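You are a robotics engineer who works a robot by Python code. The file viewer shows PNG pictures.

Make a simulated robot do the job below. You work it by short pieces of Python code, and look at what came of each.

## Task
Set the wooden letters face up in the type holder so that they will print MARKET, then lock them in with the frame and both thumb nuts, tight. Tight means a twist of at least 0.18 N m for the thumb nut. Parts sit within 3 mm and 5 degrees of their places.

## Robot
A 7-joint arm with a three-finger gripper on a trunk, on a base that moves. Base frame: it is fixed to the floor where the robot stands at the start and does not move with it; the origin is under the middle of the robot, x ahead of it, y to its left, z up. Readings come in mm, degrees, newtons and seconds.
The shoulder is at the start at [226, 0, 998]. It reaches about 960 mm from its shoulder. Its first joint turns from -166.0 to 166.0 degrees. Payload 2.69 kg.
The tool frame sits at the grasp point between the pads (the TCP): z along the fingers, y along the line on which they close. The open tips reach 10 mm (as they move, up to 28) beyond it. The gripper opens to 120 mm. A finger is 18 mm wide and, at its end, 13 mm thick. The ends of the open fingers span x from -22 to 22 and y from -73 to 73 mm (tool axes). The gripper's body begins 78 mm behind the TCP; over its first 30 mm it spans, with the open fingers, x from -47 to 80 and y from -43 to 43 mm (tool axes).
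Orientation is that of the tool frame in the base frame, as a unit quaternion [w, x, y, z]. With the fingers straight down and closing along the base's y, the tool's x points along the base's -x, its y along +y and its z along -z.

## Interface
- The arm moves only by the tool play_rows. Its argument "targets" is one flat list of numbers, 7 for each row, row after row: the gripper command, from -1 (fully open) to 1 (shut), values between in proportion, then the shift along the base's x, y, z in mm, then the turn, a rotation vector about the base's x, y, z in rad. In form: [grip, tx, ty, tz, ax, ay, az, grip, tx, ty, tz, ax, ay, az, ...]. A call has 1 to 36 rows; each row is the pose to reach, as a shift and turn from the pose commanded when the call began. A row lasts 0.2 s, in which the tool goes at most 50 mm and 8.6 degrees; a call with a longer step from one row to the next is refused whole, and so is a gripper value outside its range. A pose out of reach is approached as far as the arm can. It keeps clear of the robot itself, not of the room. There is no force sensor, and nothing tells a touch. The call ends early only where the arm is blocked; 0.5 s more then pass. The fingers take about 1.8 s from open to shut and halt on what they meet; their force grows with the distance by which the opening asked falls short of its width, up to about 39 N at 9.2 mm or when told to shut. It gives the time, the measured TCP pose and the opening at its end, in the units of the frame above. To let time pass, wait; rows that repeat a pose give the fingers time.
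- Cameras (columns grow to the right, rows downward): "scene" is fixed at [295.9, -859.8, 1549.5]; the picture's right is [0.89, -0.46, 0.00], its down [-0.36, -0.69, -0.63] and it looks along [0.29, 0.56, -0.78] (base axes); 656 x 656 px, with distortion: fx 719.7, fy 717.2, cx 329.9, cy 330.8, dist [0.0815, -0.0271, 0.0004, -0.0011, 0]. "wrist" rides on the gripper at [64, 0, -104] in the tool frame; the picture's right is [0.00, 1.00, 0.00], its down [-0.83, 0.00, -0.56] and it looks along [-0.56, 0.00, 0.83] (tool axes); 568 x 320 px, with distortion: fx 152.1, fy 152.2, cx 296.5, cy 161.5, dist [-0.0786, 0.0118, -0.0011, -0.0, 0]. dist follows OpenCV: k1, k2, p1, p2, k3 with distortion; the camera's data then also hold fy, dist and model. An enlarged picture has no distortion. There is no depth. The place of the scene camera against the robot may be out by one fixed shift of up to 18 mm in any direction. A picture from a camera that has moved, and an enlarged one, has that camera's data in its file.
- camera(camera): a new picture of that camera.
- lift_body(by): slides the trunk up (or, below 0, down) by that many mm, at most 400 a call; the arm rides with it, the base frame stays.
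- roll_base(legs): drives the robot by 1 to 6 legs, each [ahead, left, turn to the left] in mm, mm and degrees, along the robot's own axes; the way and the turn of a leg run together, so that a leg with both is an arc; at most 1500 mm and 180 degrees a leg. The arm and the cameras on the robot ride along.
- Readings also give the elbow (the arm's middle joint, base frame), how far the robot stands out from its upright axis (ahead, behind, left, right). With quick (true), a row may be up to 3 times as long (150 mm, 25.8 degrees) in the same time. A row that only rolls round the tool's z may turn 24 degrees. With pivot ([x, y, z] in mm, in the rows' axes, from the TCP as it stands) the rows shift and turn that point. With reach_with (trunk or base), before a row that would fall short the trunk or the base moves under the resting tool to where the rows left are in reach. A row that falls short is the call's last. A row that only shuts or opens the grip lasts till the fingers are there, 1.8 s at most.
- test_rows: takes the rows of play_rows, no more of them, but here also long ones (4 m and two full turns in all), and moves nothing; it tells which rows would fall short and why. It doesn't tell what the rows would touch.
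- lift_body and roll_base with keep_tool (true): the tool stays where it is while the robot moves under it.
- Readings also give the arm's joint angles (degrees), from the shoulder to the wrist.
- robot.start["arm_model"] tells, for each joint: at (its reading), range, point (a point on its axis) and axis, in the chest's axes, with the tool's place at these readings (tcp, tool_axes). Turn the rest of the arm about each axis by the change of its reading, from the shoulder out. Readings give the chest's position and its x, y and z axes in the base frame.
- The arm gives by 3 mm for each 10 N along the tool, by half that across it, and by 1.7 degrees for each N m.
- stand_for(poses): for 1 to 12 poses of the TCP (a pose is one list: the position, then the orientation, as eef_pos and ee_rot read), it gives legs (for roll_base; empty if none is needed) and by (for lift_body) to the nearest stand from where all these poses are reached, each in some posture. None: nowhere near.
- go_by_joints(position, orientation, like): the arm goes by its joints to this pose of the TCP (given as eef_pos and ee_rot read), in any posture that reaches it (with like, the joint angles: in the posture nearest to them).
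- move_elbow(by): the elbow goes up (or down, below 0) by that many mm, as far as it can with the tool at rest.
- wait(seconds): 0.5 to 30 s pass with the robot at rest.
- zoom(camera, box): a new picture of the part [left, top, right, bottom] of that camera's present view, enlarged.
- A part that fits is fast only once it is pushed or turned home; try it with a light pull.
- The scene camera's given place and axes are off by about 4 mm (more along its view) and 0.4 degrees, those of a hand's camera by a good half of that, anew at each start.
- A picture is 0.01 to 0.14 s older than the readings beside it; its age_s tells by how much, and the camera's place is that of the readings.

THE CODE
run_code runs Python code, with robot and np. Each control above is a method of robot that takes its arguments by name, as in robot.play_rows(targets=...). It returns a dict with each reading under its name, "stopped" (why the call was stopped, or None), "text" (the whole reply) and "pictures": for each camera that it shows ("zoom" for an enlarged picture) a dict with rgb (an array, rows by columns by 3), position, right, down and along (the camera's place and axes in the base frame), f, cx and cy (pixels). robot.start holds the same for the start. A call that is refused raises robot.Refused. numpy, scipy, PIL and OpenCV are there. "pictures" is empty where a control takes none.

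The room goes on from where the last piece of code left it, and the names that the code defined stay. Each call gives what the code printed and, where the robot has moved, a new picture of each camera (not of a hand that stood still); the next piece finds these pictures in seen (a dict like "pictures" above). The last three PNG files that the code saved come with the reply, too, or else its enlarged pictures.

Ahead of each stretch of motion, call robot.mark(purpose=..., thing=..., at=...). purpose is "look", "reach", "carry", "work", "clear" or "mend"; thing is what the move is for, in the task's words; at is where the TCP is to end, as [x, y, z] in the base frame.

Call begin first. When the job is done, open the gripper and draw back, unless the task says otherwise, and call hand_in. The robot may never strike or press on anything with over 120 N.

Request:
begin()

```text
The code runs in /workdir/runs/start0.
t: 0.0
eef_pos: [573.1, -40.4, 1029.2]
ee_rot: [0.001, 0.0, 1.0, 0.001]
finger_gap: 120.1
joint angles: [-58.7, 110.7, 58.1, 116.5, 55.9, 106.5, 111.1]
elbow: [422.1, 267.6, 1143.3]
trunk travel left (down, up): [-575.0, 38.0]
robot x, y, heading: [-0.7, 0.6, -0.0]
stands out: [620.0, 306.0, 330.0, 306.0]
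chest position: [126.9, 0.2, 998.4]
chest axes: [[1.0, 0.0, 0.0], [0.0, 1.0, 0.0], [0.0, 0.0, 1.0]]
at 0 s; pictures: scene, wrist
```

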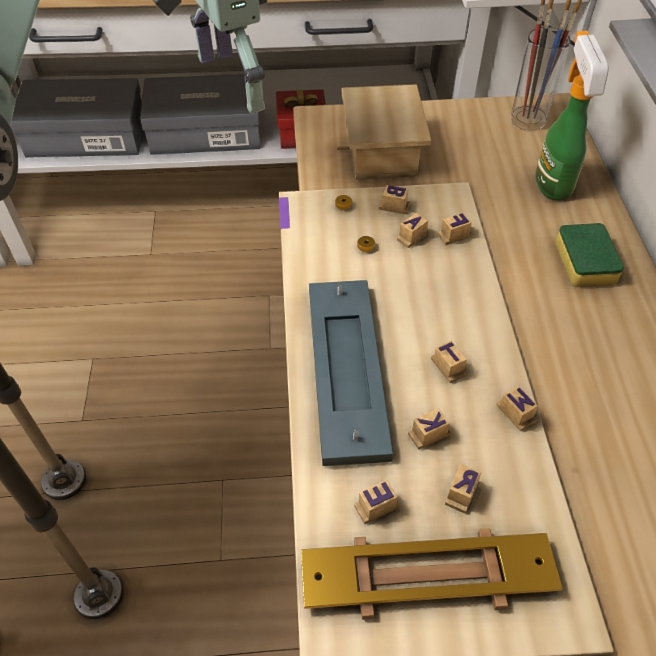

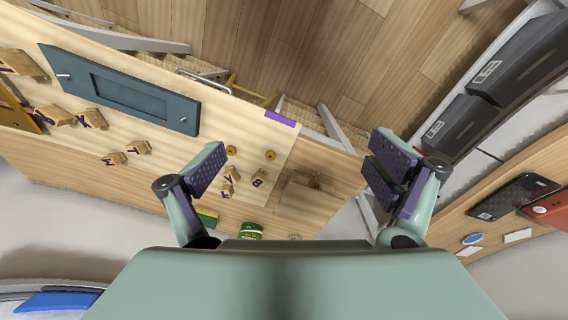

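```python
print(robot.start.keys())
for k,v in robot.start.items():
    if k!='pictures': print(k,v)
for k,p in robot.start['pictures'].items():
    print(k,{a:b for a,b in p.items() if a!='rgb'})
from PIL import Image
Z={}
for n,b in dict(top=[320,160,490,330],mid=[400,320,560,480],low=[340,440,500,600]).items():
    r=robot.zoom(camera='scene',box=b)
    Z[n]=r['pictures']['zoom']
    print(n,Z[n]['rgb'].shape,{a:b for a,b in Z[n].items() if a!='rgb'})
```

```text
dict_keys(['stopped', 'text', 't', 'eef_pos', 'ee_rot', 'finger_gap', 'joint angles', 'elbow', 'trunk travel left (down, up)', 'robot x, y, heading', 'stands out', 'chest position', 'chest axes', 'pictures', 'arm_model'])
stopped None
text t: 0.0
eef_pos: [573.1, -40.4, 1029.2]
ee_rot: [0.001, 0.0, 1.0, 0.001]
finger_gap: 120.1
joint angles: [-58.7, 110.7, 58.1, 116.5, 55.9, 106.5, 111.1]
elbow: [422.1, 267.6, 1143.3]
trunk travel left (down, up): [-575.0, 38.0]
robot x, y, heading: [-0.7, 0.6, -0.0]
stands out: [620.0, 306.0, 330.0, 306.0]
chest position: [126.9, 0.2, 998.4]
chest axes: [[1.0, 0.0, 0.0], [0.0, 1.0, 0.0], [0.0, 0.0, 1.0]]
t 0.0
eef_pos [573.1, -40.4, 1029.2]
ee_rot [0.001, 0.0, 1.0, 0.001]
finger_gap 120.1
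joint angles [-58.7, 110.7, 58.1, 116.5, 55.9, 106.5, 111.1]
elbow [422.1, 267.6, 1143.3]
trunk travel left (down, up) [-575.0, 38.0]
robot x, y, heading [-0.7, 0.6, -0.0]
stands out [620.0, 306.0, 330.0, 306.0]
chest position [126.9, 0.2, 998.4]
chest axes [[1.0, 0.0, 0.0], [0.0, 1.0, 0.0], [0.0, 0.0, 1.0]]
arm_model {'at': [-58.68, 110.73, 58.08, 116.51, 55.91, 106.5, 111.1], 'range': [[-164.0, 164.0], [-66.0, 124.0], [-147.0, 147.0], [2.0, 147.0], [-164.0, 164.0], [-115.0, 115.0], [-172.0, 172.0]], 'point': [[100.0, 0.0, 100.0], [100.0, 0.0, 0.0], [152.5, 86.3, 38.2], [297.2, 266.4, 144.9], [362.1, 179.1, 196.6], [446.5, -39.9, 266.2], [446.6, -39.9, 196.2]], 'axis': [[0.0, 0.0, -1.0], [0.8542, -0.5199, 0.0], [0.4862, 0.799, 0.3539], [0.6078, -0.0183, -0.7939], [0.3447, -0.8945, 0.2845], [0.9331, 0.3597, 0.0002], [0.0003, -0.0004, -1.0]], 'slides': [False, False, False, False, False, False, False], 'tcp': [446.6, -40.0, 30.8], 'tool_axes': [[-1.0, 0.0003, -0.0003], [0.0003, 1.0, -0.0004], [0.0003, -0.0004, -1.0]]}
scene {'position': array([ 295.9, -859.8, 1549.5]), 'right': array([ 0.8891, -0.4577,  0.    ]), 'down': array([-0.3559, -0.6914, -0.6288]), 'along': array([ 0.2878,  0.5591, -0.7776]), 'f': 719.7, 'cx': 329.9, 'cy': 330.8, 'fy': 717.2, 'dist': array([ 0.0815, -0.0271,  0.0004, -0.0011,  0.    ]), 'model': 'radial', 'age_s': 0.078}
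wrist {'position': array([ 508.8,  -40.8, 1132.7]), 'right': array([-3.9e-03,  1.0e+00, -1.0e-04]), 'down': array([0.8308, 0.0033, 0.5565]), 'along': array([ 0.5565,  0.002 , -0.8308]), 'f': 152.1, 'cx': 296.5, 'cy': 161.5, 'fy': 152.2, 'dist': array([-0.0786,  0.0118, -0.0011, -0.    ,  0.    ]), 'model': 'radial', 'age_s': 0.029}
top (656, 656, 3) {'position': array([ 295.9, -859.8, 1549.5]), 'right': array([ 0.8891, -0.4577,  0.    ]), 'down': array([-0.3559, -0.6914, -0.6288]), 'along': array([ 0.2878,  0.5591, -0.7776]), 'f': 2778.8, 'cx': 38.9, 'cy': 659.0, 'age_s': 0.078}
mid (656, 656, 3) {'position': array([ 295.9, -859.8, 1549.5]), 'right': array([ 0.8891, -0.4577,  0.    ]), 'down': array([-0.3559, -0.6914, -0.6288]), 'along': array([ 0.2878,  0.5591, -0.7776]), 'f': 2950.8, 'cx': -283.7, 'cy': 44.4, 'age_s': 0.078}
low (656, 656, 3) {'position': array([ 295.9, -859.8, 1549.5]), 'right': array([ 0.8891, -0.4577,  0.    ]), 'down': array([-0.3559, -0.6914, -0.6288]), 'along': array([ 0.2878,  0.5591, -0.7776]), 'f': 2967.3, 'cx': -41.6, 'cy': -447.5, 'age_s': 0.078}
at 0 s; pictures: 002_zoom.png, 003_zoom.png, 004_zoom.png
```

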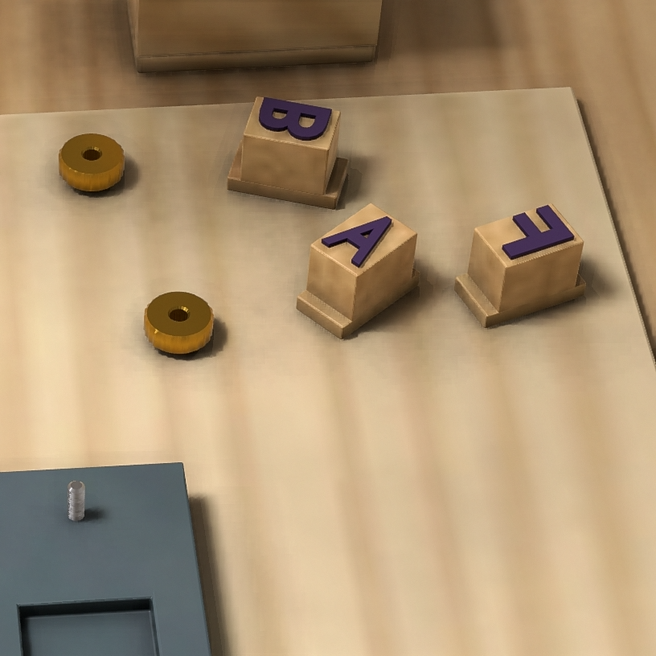

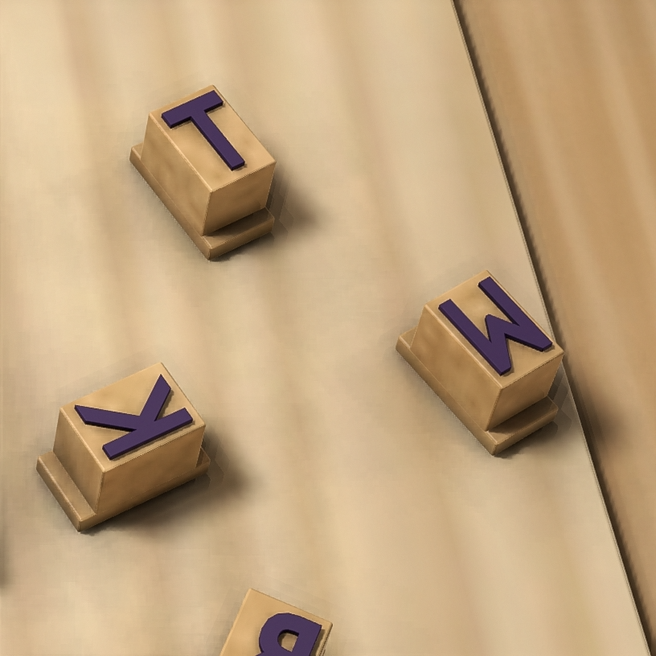

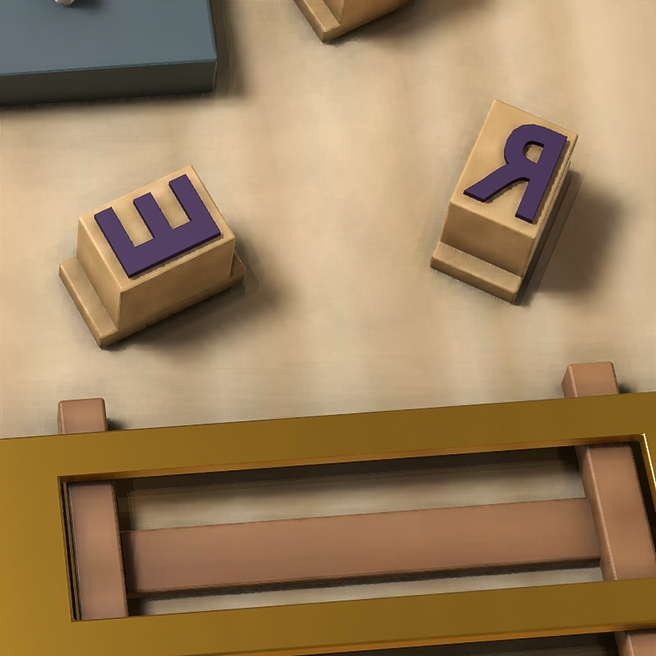

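```python
for n,b in dict(holder=[255,270,455,470],frameL=[290,510,440,656],frameR=[440,500,590,650]).items():
    r=robot.zoom(camera='scene',box=b)
    Z[n]=r['pictures']['zoom']
    print(n,Z[n]['rgb'].shape,{a:b for a,b in Z[n].items() if a!='rgb'})
```

```text
holder (656, 656, 3) {'position': array([ 295.9, -859.8, 1549.5]), 'right': array([ 0.8891, -0.4577,  0.    ]), 'down': array([-0.3559, -0.6914, -0.6288]), 'along': array([ 0.2878,  0.5591, -0.7776]), 'f': 2358.5, 'cx': 246.0, 'cy': 199.7, 'age_s': 0.078}
frameL (656, 656, 3) {'position': array([ 295.9, -859.8, 1549.5]), 'right': array([ 0.8891, -0.4577,  0.    ]), 'down': array([-0.3559, -0.6914, -0.6288]), 'along': array([ 0.2878,  0.5591, -0.7776]), 'f': 3167.6, 'cx': 174.3, 'cy': -772.2, 'age_s': 0.078}
frameR (656, 656, 3) {'position': array([ 295.9, -859.8, 1549.5]), 'right': array([ 0.8891, -0.4577,  0.    ]), 'down': array([-0.3559, -0.6914, -0.6288]), 'along': array([ 0.2878,  0.5591, -0.7776]), 'f': 3183.1, 'cx': -480.2, 'cy': -739.5, 'age_s': 0.078}
at 0 s; pictures: 005_zoom.png, 006_zoom.png, 007_zoom.png
```

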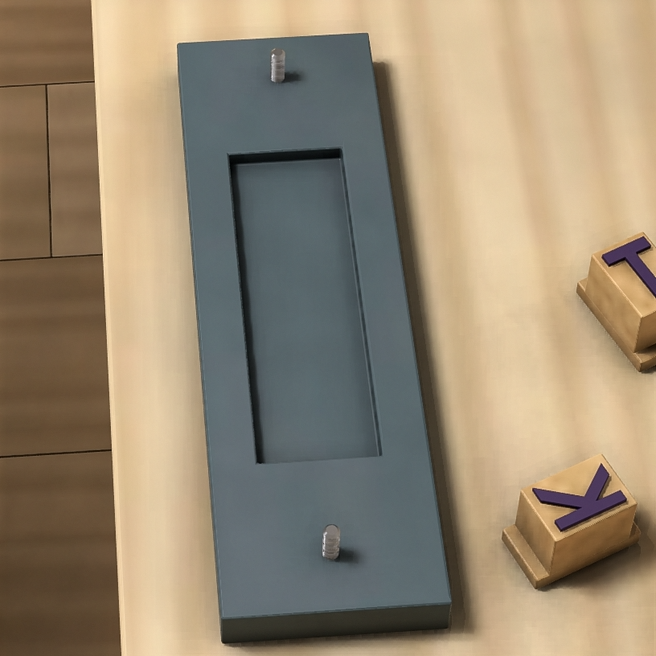

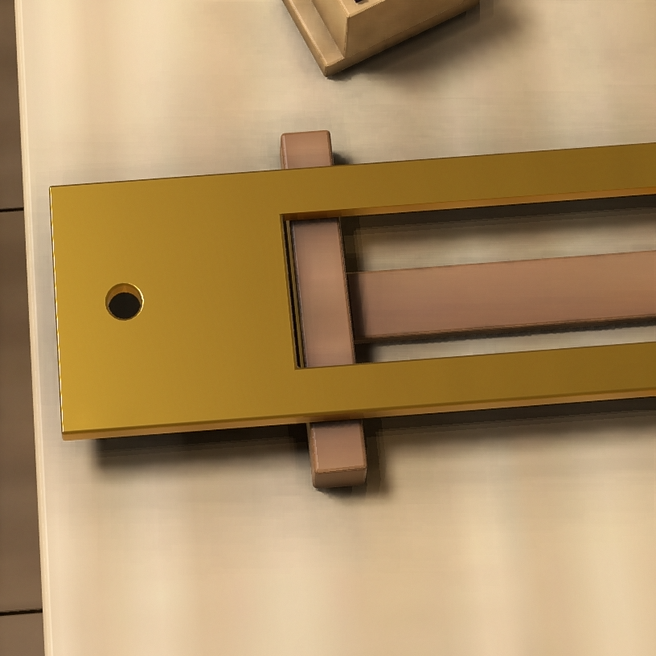

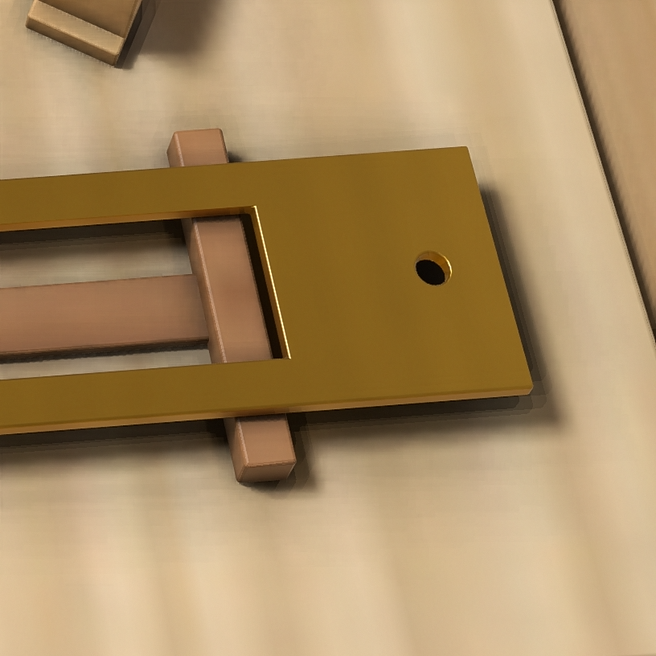

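```python
for n,b in dict(w1=[20,30,220,170],w2=[180,110,340,230],w3=[0,40,170,190]).items():
    r=robot.zoom(camera='wrist',box=b)
    Z[n]=r['pictures']['zoom']
    print(n,Z[n]['rgb'].shape,{a:b for a,b in Z[n].items() if a!='rgb'})
```

```text
w1 (319, 568, 3) {'position': array([ 508.8,  -40.8, 1132.7]), 'right': array([-3.9e-03,  1.0e+00, -1.0e-04]), 'down': array([0.8308, 0.0033, 0.5565]), 'along': array([ 0.5565,  0.002 , -0.8308]), 'f': 303.1, 'cx': 664.6, 'cy': 298.1, 'age_s': 0.029}
w2 (319, 568, 3) {'position': array([ 508.8,  -40.8, 1132.7]), 'right': array([-3.9e-03,  1.0e+00, -1.0e-04]), 'down': array([0.8308, 0.0033, 0.5565]), 'along': array([ 0.5565,  0.002 , -0.8308]), 'f': 381.0, 'cx': 383.6, 'cy': 135.8, 'age_s': 0.029}
w3 (319, 568, 3) {'position': array([ 508.8,  -40.8, 1132.7]), 'right': array([-3.9e-03,  1.0e+00, -1.0e-04]), 'down': array([0.8308, 0.0033, 0.5565]), 'along': array([ 0.5565,  0.002 , -0.8308]), 'f': 282.5, 'cx': 619.3, 'cy': 257.6, 'age_s': 0.029}
at 0 s; pictures: 008_zoom.png, 009_zoom.png, 010_zoom.png
```

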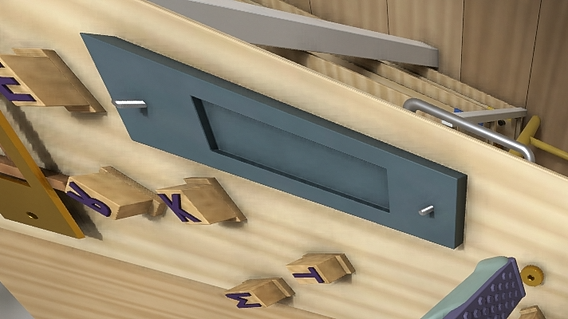

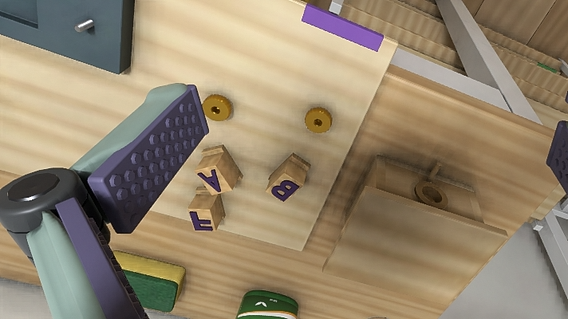

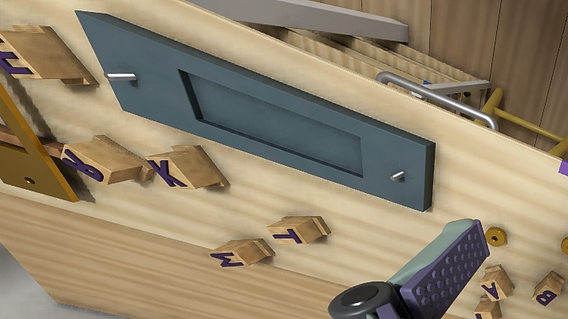

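```python
import cv2
from scipy.spatial.transform import Rotation as Rot
from scipy.optimize import least_squares
def ray(p,u,v):
    if 'dist' in p:
        K=np.array([[p['f'],0,p['cx']],[0,p['fy'],p['cy']],[0,0,1]])
        x,y=cv2.undistortPointsIter(np.array([[[u,v]]],float),K,np.array(p['dist']),None,None,(3,100,1e-9))[0,0]
    else:
        x,y=(u-p['cx'])/p['f'],(v-p['cy'])/p['f']
    d=x*np.array(p['right'])+y*np.array(p['down'])+np.array(p['along'])
    return np.array(p['position'],float),d/np.linalg.norm(d)
def onz(p,u,v,z):
    o,d=ray(p,u,v); return o+d*(z-o[2])/d[2]
def proj(p,X):
    X=np.atleast_2d(X)-p['position']
    x=X@p['right'];y=X@p['down'];z=X@p['along']
    x=x/z;y=y/z
    if 'dist' in p:
        k1,k2,p1,p2,k3=p['dist'];r2=x*x+y*y
        s=1+k1*r2+k2*r2*r2
        x,y=x*s+2*p1*x*y+p2*(r2+2*x*x),y*s+p1*(r2+2*y*y)+2*p2*x*y
        return np.c_[x*p['f']+p['cx'],y*p['fy']+p['cy']]
    return np.c_[x*p['f']+p['cx'],y*p['f']+p['cy']]
def tri(obs):
    A=np.zeros((3,3));b=np.zeros(3);R=[]
    for p,u,v in obs:
        o,d=ray(p,u,v);M=np.eye(3)-np.outer(d,d);A+=M;b+=M@o;R.append((o,M))
    X=np.linalg.solve(A,b)
    return X,[round(float(np.linalg.norm(M@(X-o))),2) for o,M in R]
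np.set_printoptions(precision=2,suppress=True,linewidth=160)
H=Z['holder'];W=Z['w1']
for n,a,b in [('far-left corner',(178,43),(468,175)),('far right',(369,33),(463,249)),('near left',(221,618),(81,33)),('near right',(450,602),(130,141)),
  ('pocket FL',(228,154),(387,168)),('pocket FR',(342,148),(389,211)),('pocket NL',(256,463),(192,95)),('pocket NR',(382,456),(210,150)),('stud far',(278,51),(421,213)),('stud near',(332,529),(117,104))]:
    print(n,*tri([(H,*a),(W,*b)]))
for n,a,b in [('nut1',(179,314),(216,108)),('nut2',(92,154),(318,121)),('board corner',(571,88),(302,251))]:
    print(n,*tri([(Z['top'],*a),(Z['w2'],*b)]))
```

```text
far-left corner [ 579.58 -239.26  810.51] [3.17, 3.17]
far right [ 657.09 -272.18  811.79] [0.33, 0.33]
near left [ 471.3  -497.81  820.46] [1.09, 1.09]
near right [ 545.66 -529.82  822.4 ] [0.04, 0.04]
pocket FL [ 569.65 -309.93  818.65] [1.1, 1.1]
pocket FR [ 611.8  -328.76  819.14] [1.24, 1.24]
pocket NL [ 511.45 -446.66  819.83] [1.16, 1.16]
pocket NR [ 553.87 -465.59  820.64] [0.81, 0.81]
stud far [ 607.44 -282.68  835.41] [0.31, 0.31]
stud near [ 517.71 -492.36  836.38] [1.08, 1.08]
nut1 [ 693.45 -202.98  810.39] [0.51, 0.51]
nut2 [ 708.11 -105.44  809.23] [0.1, 0.1]
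board corner [ 913.71 -147.3   798.41] [1.99, 1.99]
at 0 s; pictures: none, as the robot has not moved
```

```python
for n,(c,b) in dict(g1=('scene',[170,0,300,130]),g2=('wrist',[330,110,480,260]),g3=('wrist',[130,120,280,260])).items():
    r=robot.zoom(camera=c,box=b)
    Z[n]=r['pictures']['zoom']
```

```text
at 0 s; pictures: 011_zoom.png, 012_zoom.png, 013_zoom.png
```

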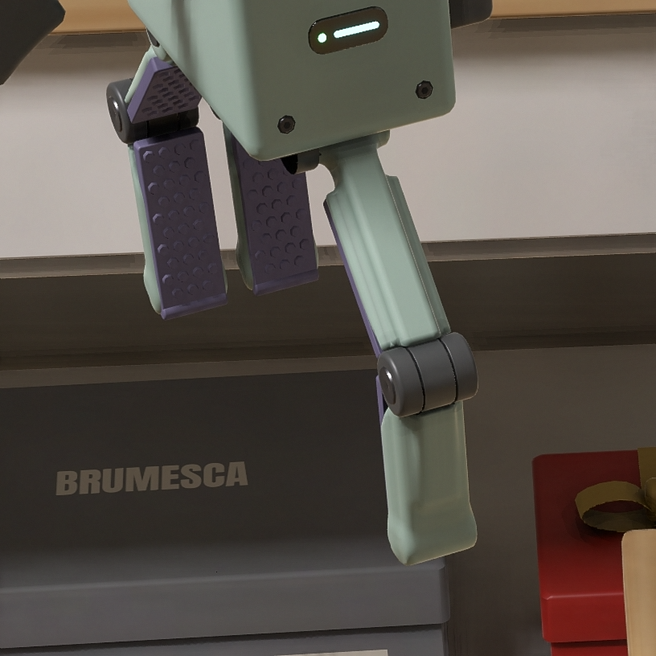

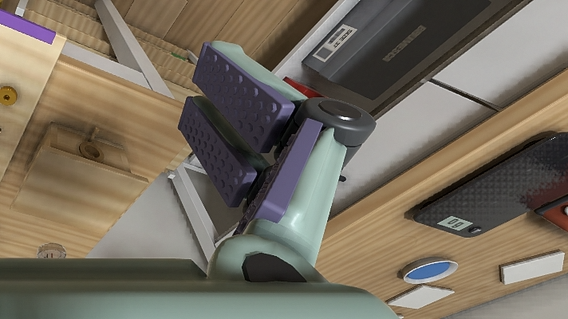

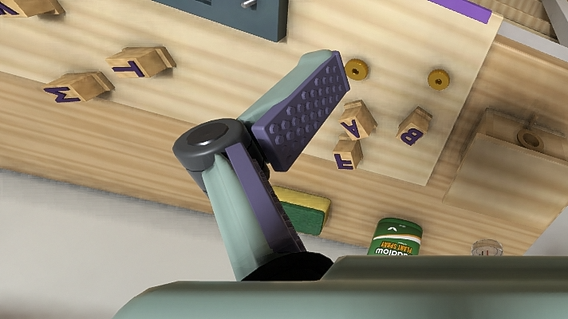

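```python
cent=dict(A=(413,230),T=(449,361),M=(519,408),K=(430,429),R=(464,488),E=(377,502))
for n,(u,v) in cent.items():
    Z['s'+n]=robot.zoom(camera='scene',box=[u-40,v-40,u+40,v+40])['pictures']['zoom']
for n in 'TMK':
    Image.fromarray(Z['s'+n]['rgb']).save(f's{n}.png')
```

```text
at 0 s; pictures: sT.png, sM.png, sK.png
```

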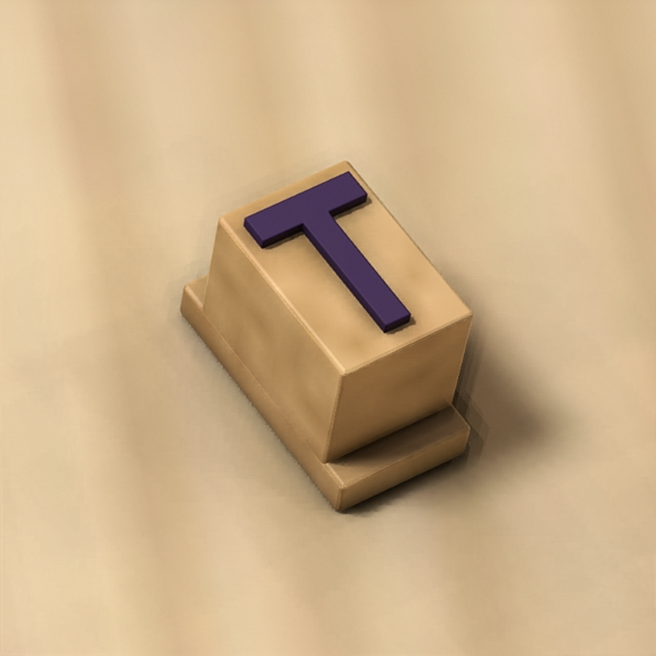

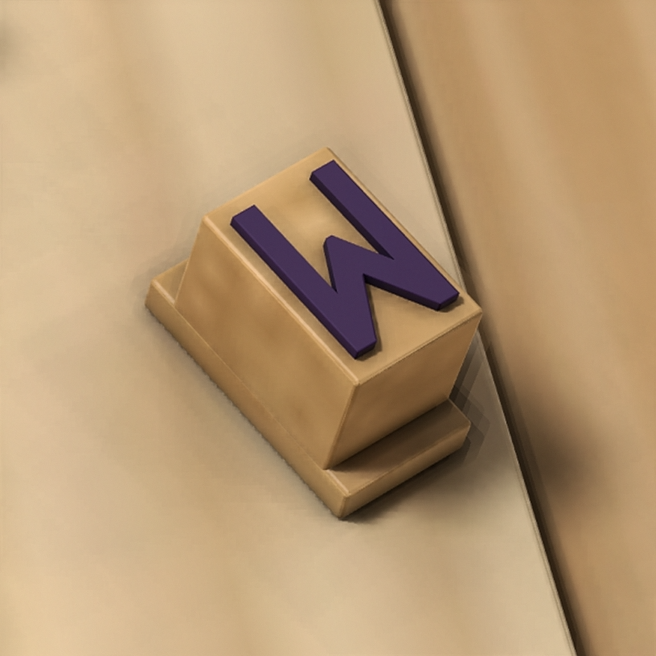

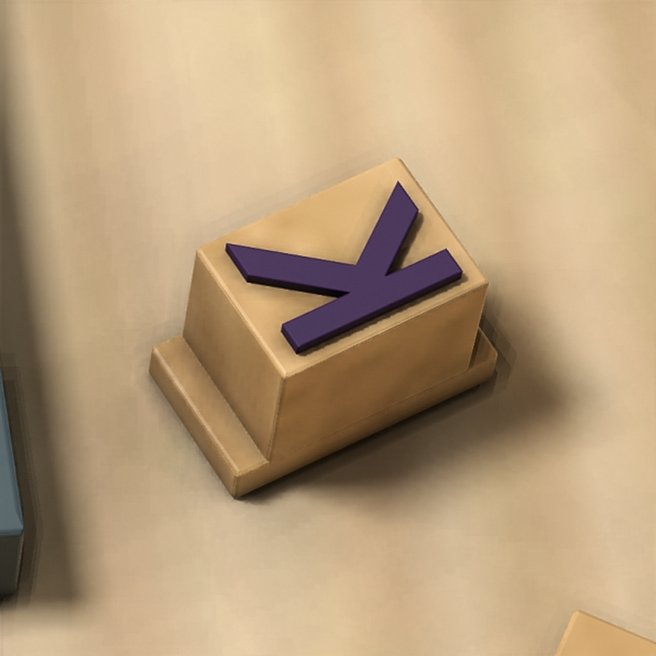

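```python
for n in 'ARE':
    Image.fromarray(Z['s'+n]['rgb']).save(f's{n}.png')
```

```text
at 0 s; pictures: sA.png, sR.png, sE.png
```

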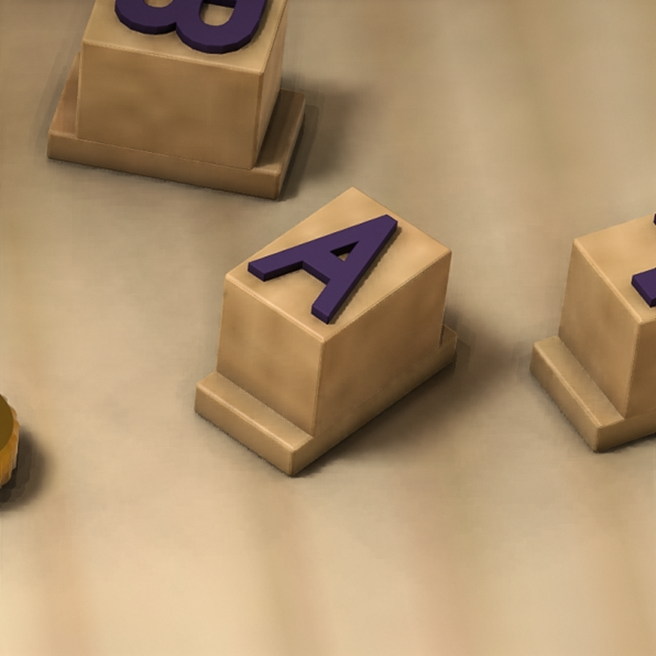

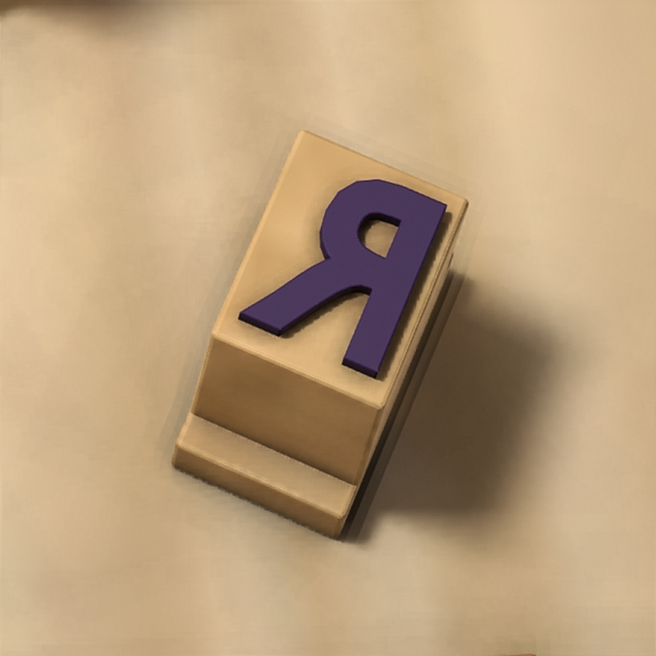

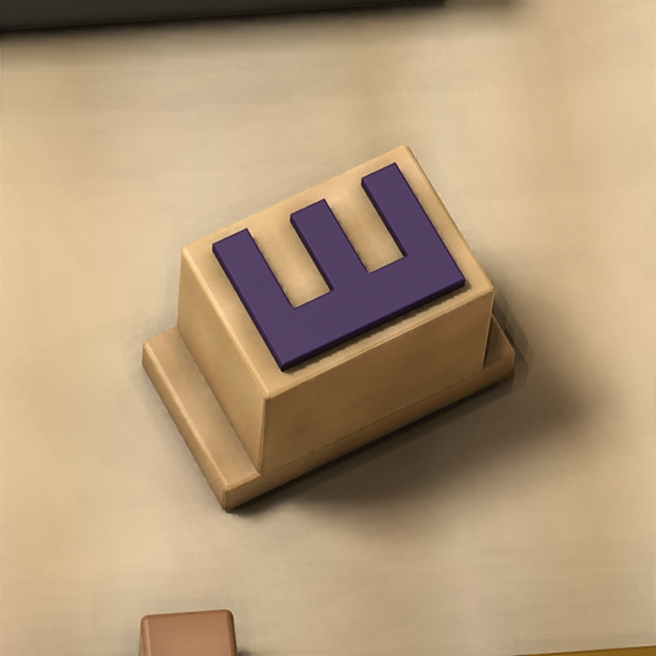

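```python
obsL=dict(
T=[(1,1,'t',219,216),(1,-1,'t',346,159),(-1,-1,'t',473,314),(-1,1,'t',343,374),(-1,1,'0',339,513),(-1,-1,'0',468,450),(1,1,'0',180,309),(-1,1,'h',341,487),(-1,-1,'h',471,428),(1,1,'h',184,286)],
M=[(1,1,'t',483,312),(1,-1,'t',358,385),(-1,-1,'t',204,216),(-1,1,'t',329,147),(1,-1,'0',341,521),(1,1,'0',466,447),(-1,-1,'0',144,305),(1,-1,'h',346,496),(1,1,'h',471,424),(-1,-1,'h',150,283)],
K=[(1,1,'t',399,157),(1,-1,'t',489,283),(-1,-1,'t',285,376),(-1,1,'t',197,250),(-1,-1,'0',234,499),(-1,1,'0',149,372),(1,-1,'0',495,376),(-1,-1,'h',237,474),(-1,1,'h',153,347),(1,-1,'h',498,353)],
A=[(1,1,'t',353,186),(1,-1,'t',452,251),(-1,-1,'t',324,341),(-1,1,'t',225,275),(-1,-1,'0',292,477),(-1,1,'0',194,410),(1,-1,'0',455,360),(-1,-1,'h',294,451),(-1,1,'h',197,384),(1,-1,'h',458,335)],
R=[(1,1,'t',302,129),(1,-1,'t',469,200),(-1,-1,'t',382,408),(-1,1,'t',212,334),(-1,-1,'0',339,541),(-1,1,'0',172,465),(-1,-1,'h',343,518),(-1,1,'h',175,443)],
E=[(1,1,'t',407,144),(1,-1,'t',495,291),(-1,-1,'t',267,398),(-1,1,'t',182,248),(-1,-1,'0',226,513),(-1,1,'0',142,364),(1,-1,'0',513,374),(-1,-1,'h',227,490),(-1,1,'h',144,342),(1,-1,'h',516,351)])
names='MARKET'
def lpt(pose,dims,sa,sb,k,z0):
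    x,y,th=pose;L,W_,Hh,F,h=dims
    a=np.array([np.cos(th),np.sin(th),0]);b=np.array([-np.sin(th),np.cos(th),0])
    l,z={'t':(L,Hh),'h':(F,h),'0':(F,0)}[k]
    return np.array([x,y,z0+z])+a*sa*l/2+b*sb*W_/2
z0=802
def res(q):
    r=[]
    for i,n in enumerate(names):
        for sa,sb,k,u,v in obsL[n]:
            r+=list(proj(Z['s'+n],lpt(q[5+3*i:8+3*i],q[:5],sa,sb,k,z0))[0]-[u,v])
    return r
q0=[34,24,28,44,6]
for n in names:
    P=[onz(Z['s'+n],o[3],o[4],830) for o in obsL[n][:4]]
    c=np.mean(P,0);a=P[0]+P[1]-P[2]-P[3];q0+=[c[0],c[1],np.arctan2(a[1],a[0])]
s=least_squares(res,q0);print(s.x[:5],np.std(s.fun))
Ls={n:s.x[5+3*i:8+3*i] for i,n in enumerate(names)}
for n in names:print(n,Ls[n][:2],np.degrees(Ls[n][2]))
P=[onz(H,*a,820) for a in [(228,154),(342,148),(382,456),(256,463)]]
print(np.array(P),[np.linalg.norm(P[i]-P[i-1]) for i in range(4)])
P=[onz(H,*a,820) for a in [(178,43),(369,33),(450,602),(221,618)]]
print(np.array(P),[np.linalg.norm(P[i]-P[i-1]) for i in range(4)])
for zf in (818,):
    P=[onz(Z['frameL'],50,186,zf),onz(Z['frameR'],468,147,zf),onz(Z['frameR'],533,387,zf),onz(Z['frameL'],62,432,zf)]
    print(np.array(P),[np.linalg.norm(P[i]-P[i-1]) for i in range(4)])
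    P=[onz(Z['frameL'],280,214,zf),onz(Z['frameR'],257,206,zf),onz(Z['frameR'],291,358,zf),onz(Z['frameL'],295,369,zf)]
    print(np.array(P),[np.linalg.norm(P[i]-P[i-1]) for i in range(4)])
    P=[onz(Z['frameL'],125,301,zf),onz(Z['frameR'],434,268,zf)];print(P,np.linalg.norm(P[0]-P[1]),np.linalg.norm(onz(Z['frameL'],106,301,zf)-onz(Z['frameL'],144,301,zf)))
print(np.linalg.norm(onz(Z['top'],145,316,812)-onz(Z['top'],214,314,812)))
```

```text
[33.91 23.78 29.76 44.13  6.45] 1.0465081639592533
M [ 713.77 -541.39] -85.54989260875838
A [ 764.61 -218.43] 16.373753523668398
R [ 596.9  -599.04] 36.00977701350926
K [ 604.71 -518.48] -0.11647576490471878
E [ 503.65 -570.41] -0.6529054309461061
T [ 679.48 -445.29] 91.14969655379514
[[ 570.3  -310.84  820.  ]
 [ 612.78 -329.14  820.  ]
 [ 554.95 -465.21  820.  ]
 [ 512.6  -446.8   820.  ]] [np.float64(147.70208788410991), np.float64(46.25767067498516), np.float64(147.85187307180595), np.float64(46.17715615398147)]
[[ 579.26 -246.88  820.  ]
 [ 653.43 -278.61  820.  ]
 [ 546.52 -528.73  820.  ]
 [ 472.51 -497.7   820.  ]] [np.float64(272.59602600065915), np.float64(80.67925889853491), np.float64(272.00668718587394), np.float64(80.25258354846419)]
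[[ 405.68 -581.72  818.  ]
 [ 644.12 -683.05  818.  ]
 [ 621.27 -736.39  818.  ]
 [ 382.95 -634.96  818.  ]] [np.float64(57.89160294246662), np.float64(259.07468061598865), np.float64(58.03269151706468), np.float64(259.0071071632477)]
[[ 451.21 -612.88  818.  ]
 [ 590.2  -671.89  818.  ]
 [ 575.8  -705.45  818.  ]
 [ 436.83 -646.67  818.  ]] [np.float64(36.72335174397366), np.float64(151.00538840858843), np.float64(36.51740959604891), np.float64(150.89207165212176)]
[array([ 409.16, -614.67,  818.  ]), array([ 618.35, -703.4 ,  818.  ])] 227.23497799457508 8.858267302841092
26.226853198107293
at 0 s; pictures: none, as the robot has not moved
```

```python
S0=robot.start['pictures']['scene'];W0=robot.start['pictures']['wrist']
A0=np.radians(-23.1);U=np.array([np.cos(A0),np.sin(A0),0]);V=np.array([-np.sin(A0),np.cos(A0),0]);ZZ=np.array([0,0,1.])
def uv(P):P=np.asarray(P);return np.array([P[:2]@U[:2],P[:2]@V[:2]])
for n,a,z in [('post1',(62,478),0),('post2',(98,592),0),('edge1',(279,192),802),('edge2',(300,650),802),('tbl',(295,106),790),('leg',(20,262),0),('shelf',(200,168),0)]:
    P=onz(S0,*a,z);print(n,P,uv(P))
def Rdown(psi):
    p=np.radians(psi);y=np.array([np.cos(p),np.sin(p),0]);z=np.array([0,0,-1.]);return np.c_[np.cross(y,z),y,z]
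def quat(R):q=Rot.from_matrix(R).as_quat();return [q[3],q[0],q[1],q[2]]
def q2R(q):return Rot.from_quat([q[1],q[2],q[3],q[0]]).as_matrix()
poses=[[*Ls[n][:2],845,*quat(Rdown(np.degrees(Ls[n][2])+180))] for n in names]+[[563,-388,850,*quat(Rdown(157))],[514,-659,840,*quat(Rdown(67))],[708,-105,830,*quat(Rdown(157))],[714,-541,920,*quat(Rdown(95))]]
print(robot.stand_for(poses=[[float(x) for x in p] for p in poses])['text'])
Z['floor']=robot.zoom(camera='scene',box=[0,0,330,656])['pictures']['zoom']
Z['wf']=robot.zoom(camera='wrist',box=[0,0,568,200])['pictures']['zoom']
```

```text
post1 [107.07 145.7    0.  ] [ 41.32 176.02]
post2 [ 109.44 -154.06    0.  ] [161.11 -98.77]
edge1 [630.55 -34.4  802.  ] [593.49 215.75]
edge2 [ 363.75 -664.85  802.  ] [ 595.43 -468.83]
tbl [760.26 179.22 790.  ] [628.99 463.13]
leg [176.26 906.25   0.  ] [-193.43  902.74]
shelf [ 804.61 1082.59    0.  ] [ 315.36 1311.47]
legs: [[75.0, -150.0, 0.0]]
by: 0.0
at 0 s; pictures: scene, wrist, 021_zoom.png, 022_zoom.png
```

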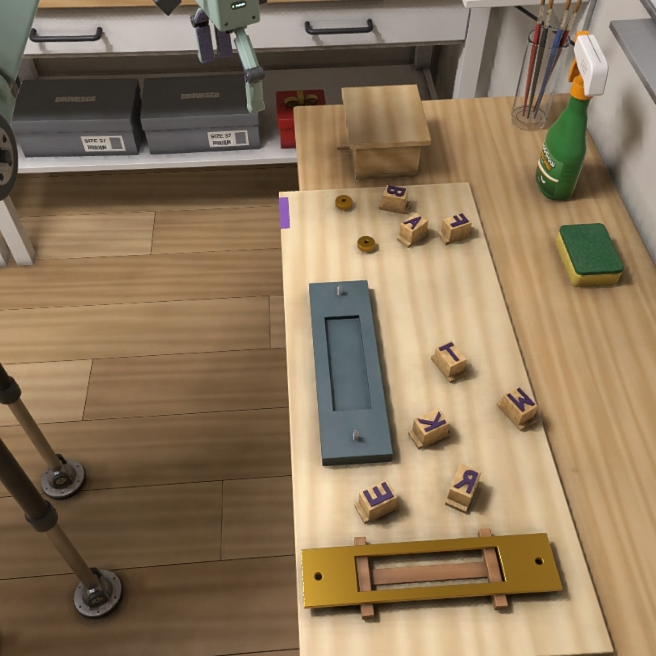

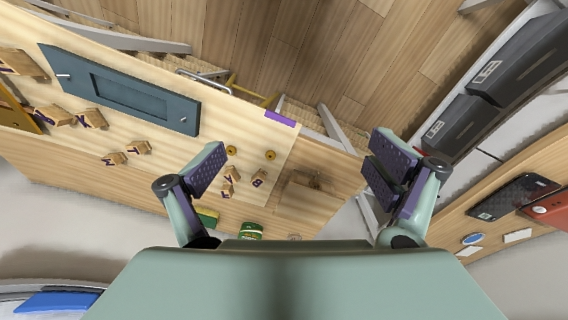

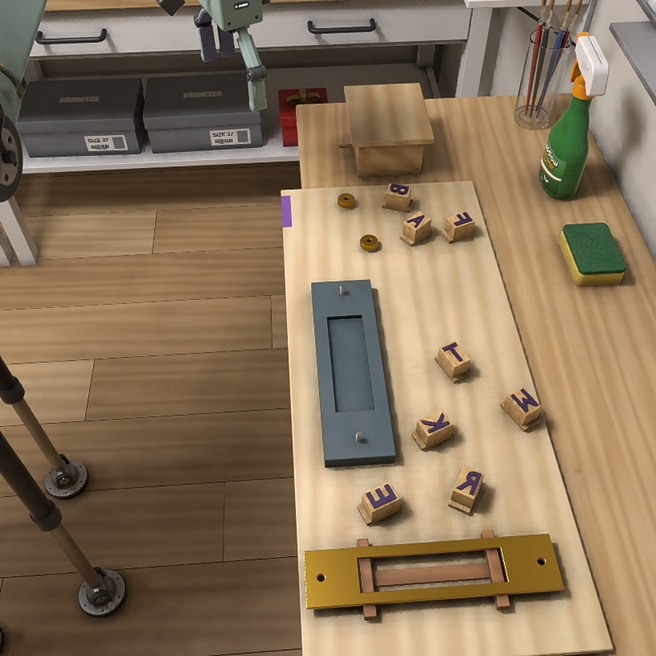

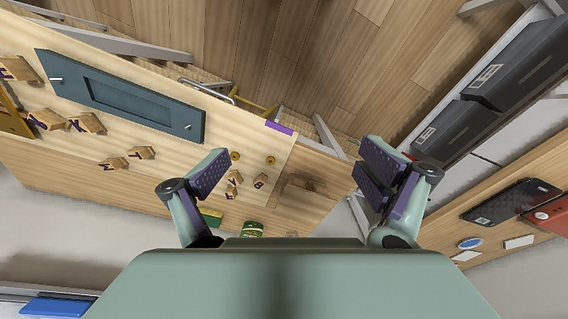

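```python
robot.mark(purpose='reach',thing='wooden letter M',at=[714,-541,845])
r=robot.roll_base(legs=[[60,-190,0]])
print(r['text'])
last=r
```

```text
t: 2.3
eef_pos: [631.1, -226.0, 1028.2]
ee_rot: [0.0, -0.002, 1.0, -0.001]
finger_gap: 120.1
joint angles: [-58.7, 110.7, 58.1, 116.5, 55.9, 106.5, 111.1]
elbow: [480.0, 79.8, 1145.8]
trunk travel left (down, up): [-575.0, 38.0]
robot x, y, heading: [56.2, -188.0, -0.1]
stands out: [620.0, 306.0, 330.0, 306.0]
chest position: [184.5, -188.5, 997.1]
chest axes: [[1.0, 0.0031, -0.0001], [-0.0031, 1.0, 0.0002], [0.0001, -0.0002, 1.0]]
at 2 s; pictures: scene, wrist
```

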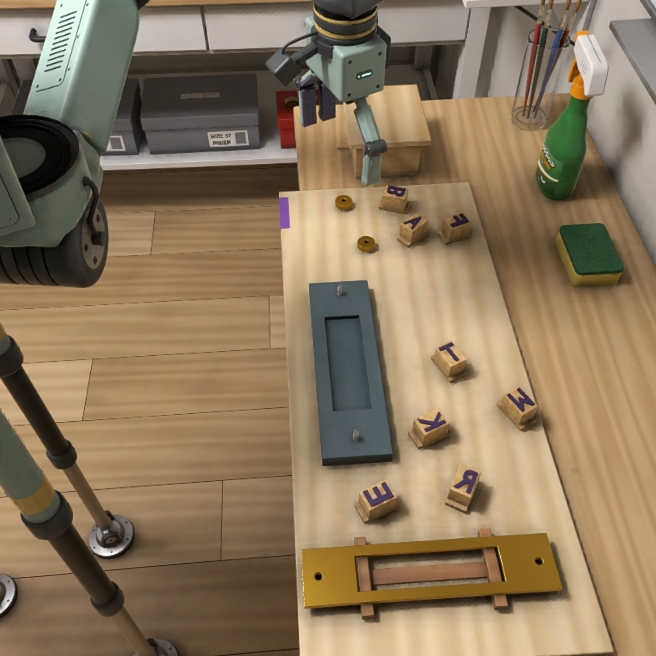

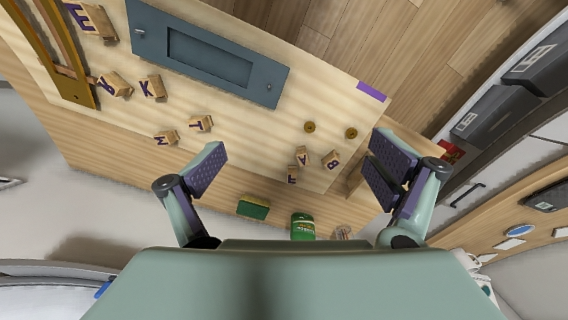

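```python
def getpose(r):return np.array(r['eef_pos'],float),q2R(r['ee_rot'])
def wz(box,cam='wrist'):
    r=robot.zoom(camera=cam,box=[int(round(b)) for b in box]);p=r['pictures']['zoom']
    return p
def camtool(p,r):
    P,R=getpose(r);return R.T@(p['position']-P),R.T@np.c_[p['right'],p['down'],p['along']]
print(camtool(W0,robot.start),camtool(seen['wrist'],last))
r=robot.camera(camera='wrist');print(r['text'],r.keys());print(r['pictures']['wrist']['position'],seen['wrist']['position'])
Z['b_holder']=wz([110,0,310,115]);Z['b_A']=wz([280,105,380,190]);Z['b_M']=wz([125,65,225,160])
cmdP=np.array(last['eef_pos'],float);cmdpsi=90-0.18;cmdgap=120.
def plan(wps,vmax=42,wmax=7.5,ease=True):
    # wps: list of (pos,psi,gap); a smooth path through them, from the commanded pose
    pts=[np.r_[cmdP,cmdpsi,cmdgap]]+[np.r_[np.array(w[0],float),w[1],w[2]] for w in wps]
    pts=np.array(pts)
    T=[0]
    for i,w in enumerate(wps):
        d=pts[i+1]-pts[i];vm=w[3] if len(w)>3 else vmax
        T.append(T[-1]+max(np.linalg.norm(d[:3])/vm,abs(d[3])/wmax,abs(d[4])/14,1e-3))
    n=max(1,int(np.ceil(T[-1]-1e-6)))
    ts=np.arange(1,n+1)/n*T[-1]
    return np.array([[np.interp(t,T,pts[:,k]) for k in range(5)] for t in ts])
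def torows(path):
    rows=[]
    for p in path:rows+=[float(np.clip(1-p[4]/60,-1,1)),*map(float,p[:3]-cmdP),0.,0.,float(np.radians(p[3]-cmdpsi))]
    return rows
def psi_of(R,near):
    a=np.degrees(np.arctan2(R[1,1]-R[0,0],R[0,1]+R[1,0]));return a+360*np.round((near-a)/360)
def play(path,show=True):
    global cmdP,cmdpsi,cmdgap,last
    path=np.array(path)
    r=robot.play_rows(targets=torows(path));last=r
    cmdP=path[-1][:3].copy();cmdpsi=path[-1][3];cmdgap=path[-1][4]
    P,R=getpose(r)
    if show or r['stopped']:print('n',len(path),'stop',r['stopped'],'P',P,'err',P-cmdP,'psi',round(psi_of(R,cmdpsi),2),'/',round(cmdpsi,2),'tilt',np.degrees(R[:2,2]),'gap',r['finger_gap'],'J',r['joint angles'],'chest z',r['chest position'][2])
    return r
def go(*wps,**k):return play(plan(list(wps),**k))
def test(*wps,**k):print(robot.test_rows(targets=torows(plan(list(wps),**k)))['text'])
test(([714,-541,895],94.5,56))
```

```text
(array([  64.09,   -0.19, -103.63]), array([[ 0.  , -0.83, -0.55],
       [ 1.  ,  0.  ,  0.  ],
       [ 0.  , -0.55,  0.83]])) (array([  63.5 ,    0.14, -104.9 ]), array([[ 0.  , -0.83, -0.56],
       [ 1.  ,  0.  ,  0.  ],
       [-0.  , -0.56,  0.83]]))
taken dict_keys(['stopped', 'text', 'taken', 'pictures'])
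[ 567.6 -225.9 1133.1] [ 567.6 -225.9 1133.1]
every row is in reach
at 2 s; pictures: scene, wrist, 027_zoom.png, 028_zoom.png, 029_zoom.png
```

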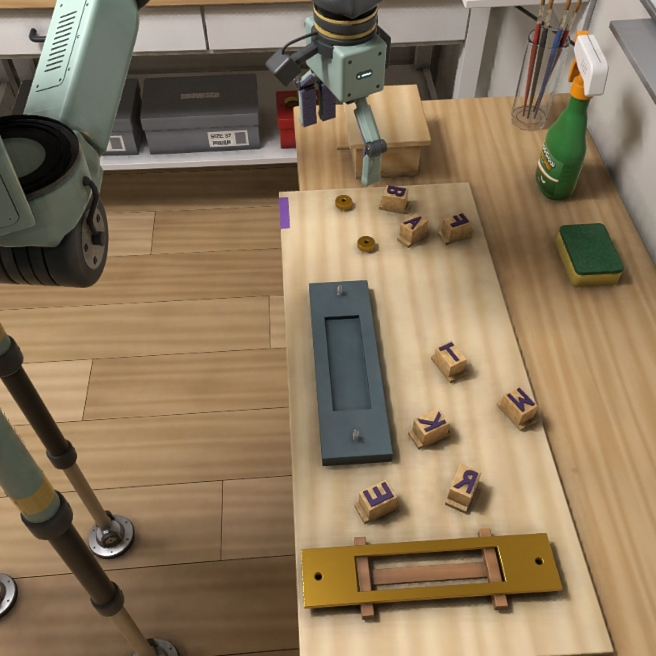

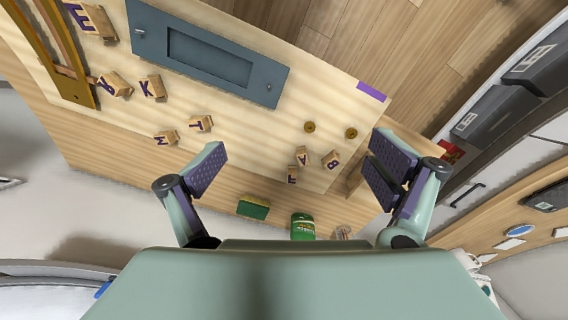

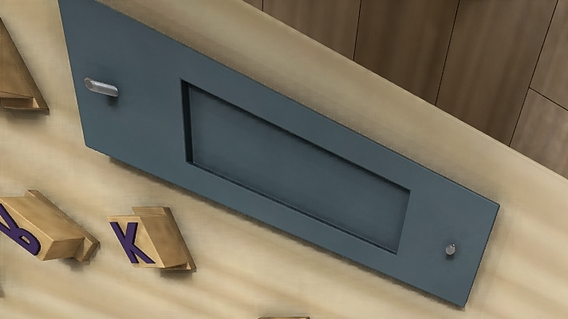

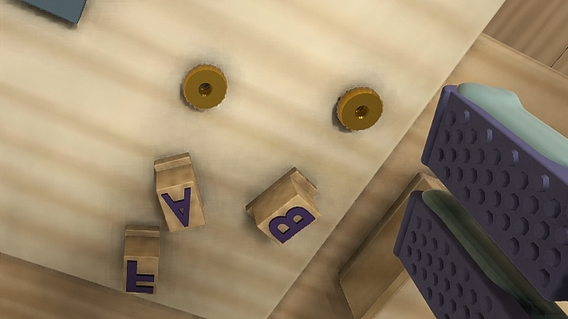

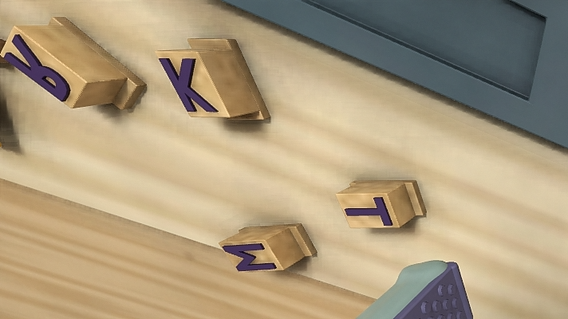

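```python
robot.mark(purpose='reach',thing='wooden letter M',at=[714,-541,845])
r=go(([700,-500,925],94.5,56),([714,-541,890],94.5,56,30))
print(r['pictures'].keys())
LOG=[]
def look(P,half=50,cam='wrist',asp=None):
    # enlarged picture about the base-frame point P
    p0=robot.camera(camera=cam)['pictures'][cam]
    u,v=proj(p0,P)[0]
    hh=half*(320/568 if cam=='wrist' else 1)
    w,h=(568,320) if cam=='wrist' else (656,656)
    u=np.clip(u,half,w-half);v=np.clip(v,hh,h-hh)
    return wz([u-half,v-hh,u+half,v+hh],cam)
Z['hM']=look([714,-541,820],55)
Z['hM_f']=wz([200,110,400,222])
Z['hM_s']=look([714,-541,850],55,'scene')
print(camtool(Z['hM'],last))
```

```text
n 10 stop None P [ 713.9 -538.6  890.3] err [-0.1  2.4  0.3] psi 94.81 / 94.5 tilt [-0.11 -0.  ] gap 56.2 J [-5.7, 108.0, 90.1, 87.4, 71.9, 90.8, 93.5] chest z 1000.6
dict_keys([])
(array([  63.77,    0.75, -104.47]), array([[ 0.01, -0.83, -0.56],
       [ 1.  ,  0.  ,  0.01],
       [-0.  , -0.56,  0.83]]))
at 5 s; pictures: scene, wrist, 034_zoom.png, 035_zoom.png, 037_zoom.png
```

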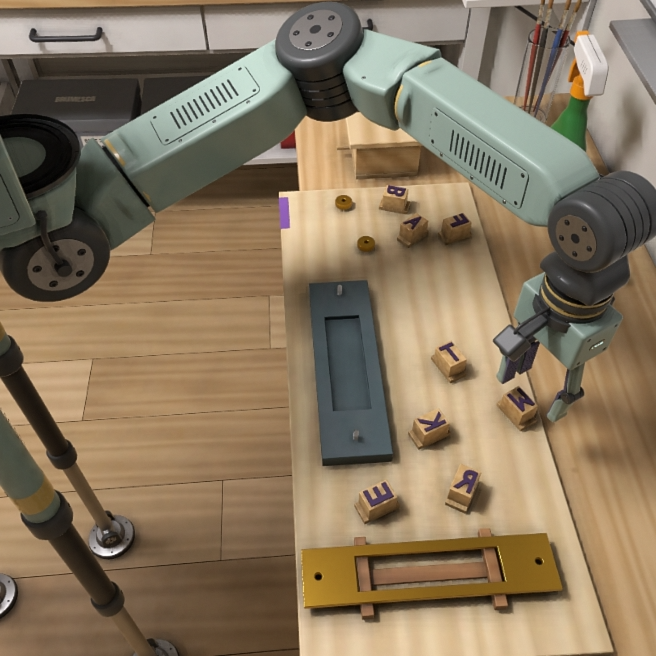

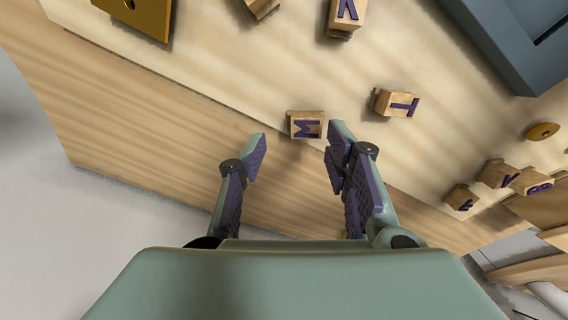

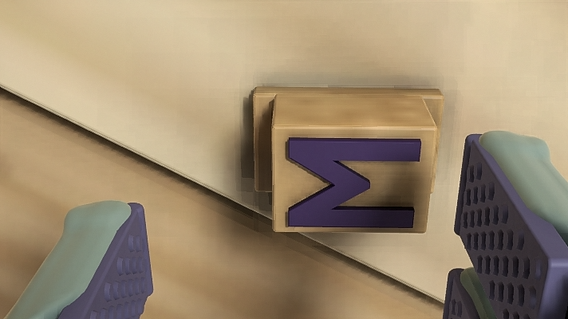

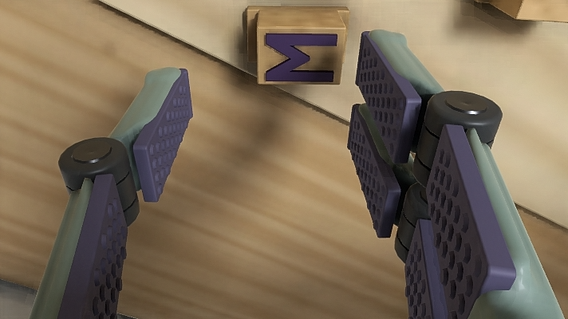

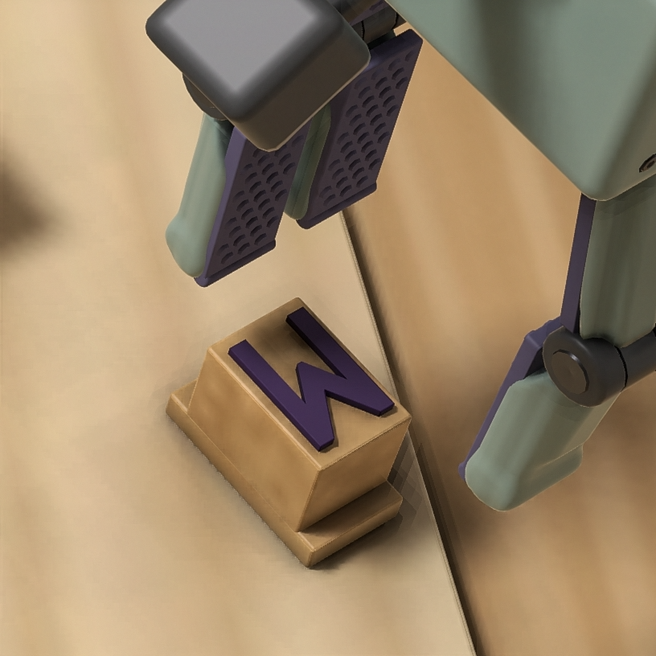

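```python
from scipy import ndimage as ndi
DIM=[34,24,30,44,6.4]
def pnp_letter(p,obs,init,dims=DIM):
    f=lambda q:np.concatenate([proj(p,lpt(q[:3],dims,sa,sb,k,q[3]))[0]-[u,v] for sa,sb,k,u,v in obs])
    s=least_squares(f,init);return s.x,np.std(s.fun)
obs=[(1,-1,'t',272,127),(-1,-1,'t',438,127),(-1,1,'t',425,233),(1,1,'t',273,232),(1,-1,'h',253,94),(-1,-1,'h',444,95),(1,-1,'0',256,87),(-1,-1,'0',440,89)]
q,e=pnp_letter(Z['hM'],obs,[*Ls['M'],802]);print(q,np.degrees(q[2]),e)
# camera in nominal tool frame
def toolcam(p):
    d=dict(p);d['position']=np.array([64,0,-104.]);c,s_=0.8308,0.5565
    d['right']=np.array([0,1.,0]);d['down']=np.array([-c,0,-s_]);d['along']=np.array([-s_,0,c]);return d
def ony(p,u,v,y):o,d=ray(p,u,v);return o+d*(y-o[1])/d[1]
def onx(p,u,v,x):o,d=ray(p,u,v);return o+d*(x-o[0])/d[0]
t=toolcam(Z['hM'])
for n,a,y in [('single near',(143,205),-28.1),('single far',(153,290),-28.1),('pair near',(467,136),28.1),('pair near2',(455,232),28.1),('pair far1',(448,271),28.1)]:print(n,ony(t,*a,y))
t=toolcam(Z['hM_f'])
for n,a,y in [('single near',(187,70),-28.1),('single far',(193,115),-28.1),('pair near',(361,33),28.1),('pair near2',(355,84),28.1),('pair far1',(352,106),28.1),('pair far2',(348,147),28.1)]:print(n,ony(t,*a,y))
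t=toolcam(Z['g3'])
for n,a,y in [('single near',(339,52),-60),('single far',(348,87),-60)]:print(n,ony(t,*a,y))
t=toolcam(Z['g2'])
for n,a,y in [('pn',(204,42),60),('pn2',(193,80),60),('pf',(187,97),60),('pf2',(178,128),60)]:print(n,ony(t,*a,y))
```

```text
[ 710.44 -526.55   -1.49  809.11] -85.32561331910803 0.6851773657247706
single near [  9.94 -28.1   21.65]
single far [ -6.98 -28.1   21.16]
pair near [21.55 28.1  23.92]
pair near2 [ 3.55 28.1  24.15]
pair far1 [-5.6  28.1  26.11]
single near [ 10.01 -28.1   21.06]
single far [ -7.1  -28.1   21.64]
pair near [20.72 28.1  25.66]
pair near2 [ 2.97 28.1  25.42]
pair far1 [-5.88 28.1  25.99]
pair far2 [-22.43  28.1   24.36]
single near [  9.5  -60.     5.81]
single far [ -6.05 -60.     4.56]
pn [21.67 60.    6.81]
pn2 [ 4.45 60.    6.44]
pf [-4.73 60.    7.17]
pf2 [-22.46  60.     6.88]
at 5 s; pictures: none, as the robot has not moved
```

```python
Z['hM_T']=wz([345,72,445,128]);Z['hM_H']=wz([420,0,568,110]);Z['hM_K']=wz([235,0,385,60])
```

```text
at 5 s; pictures: 039_zoom.png, 040_zoom.png, 041_zoom.png
```

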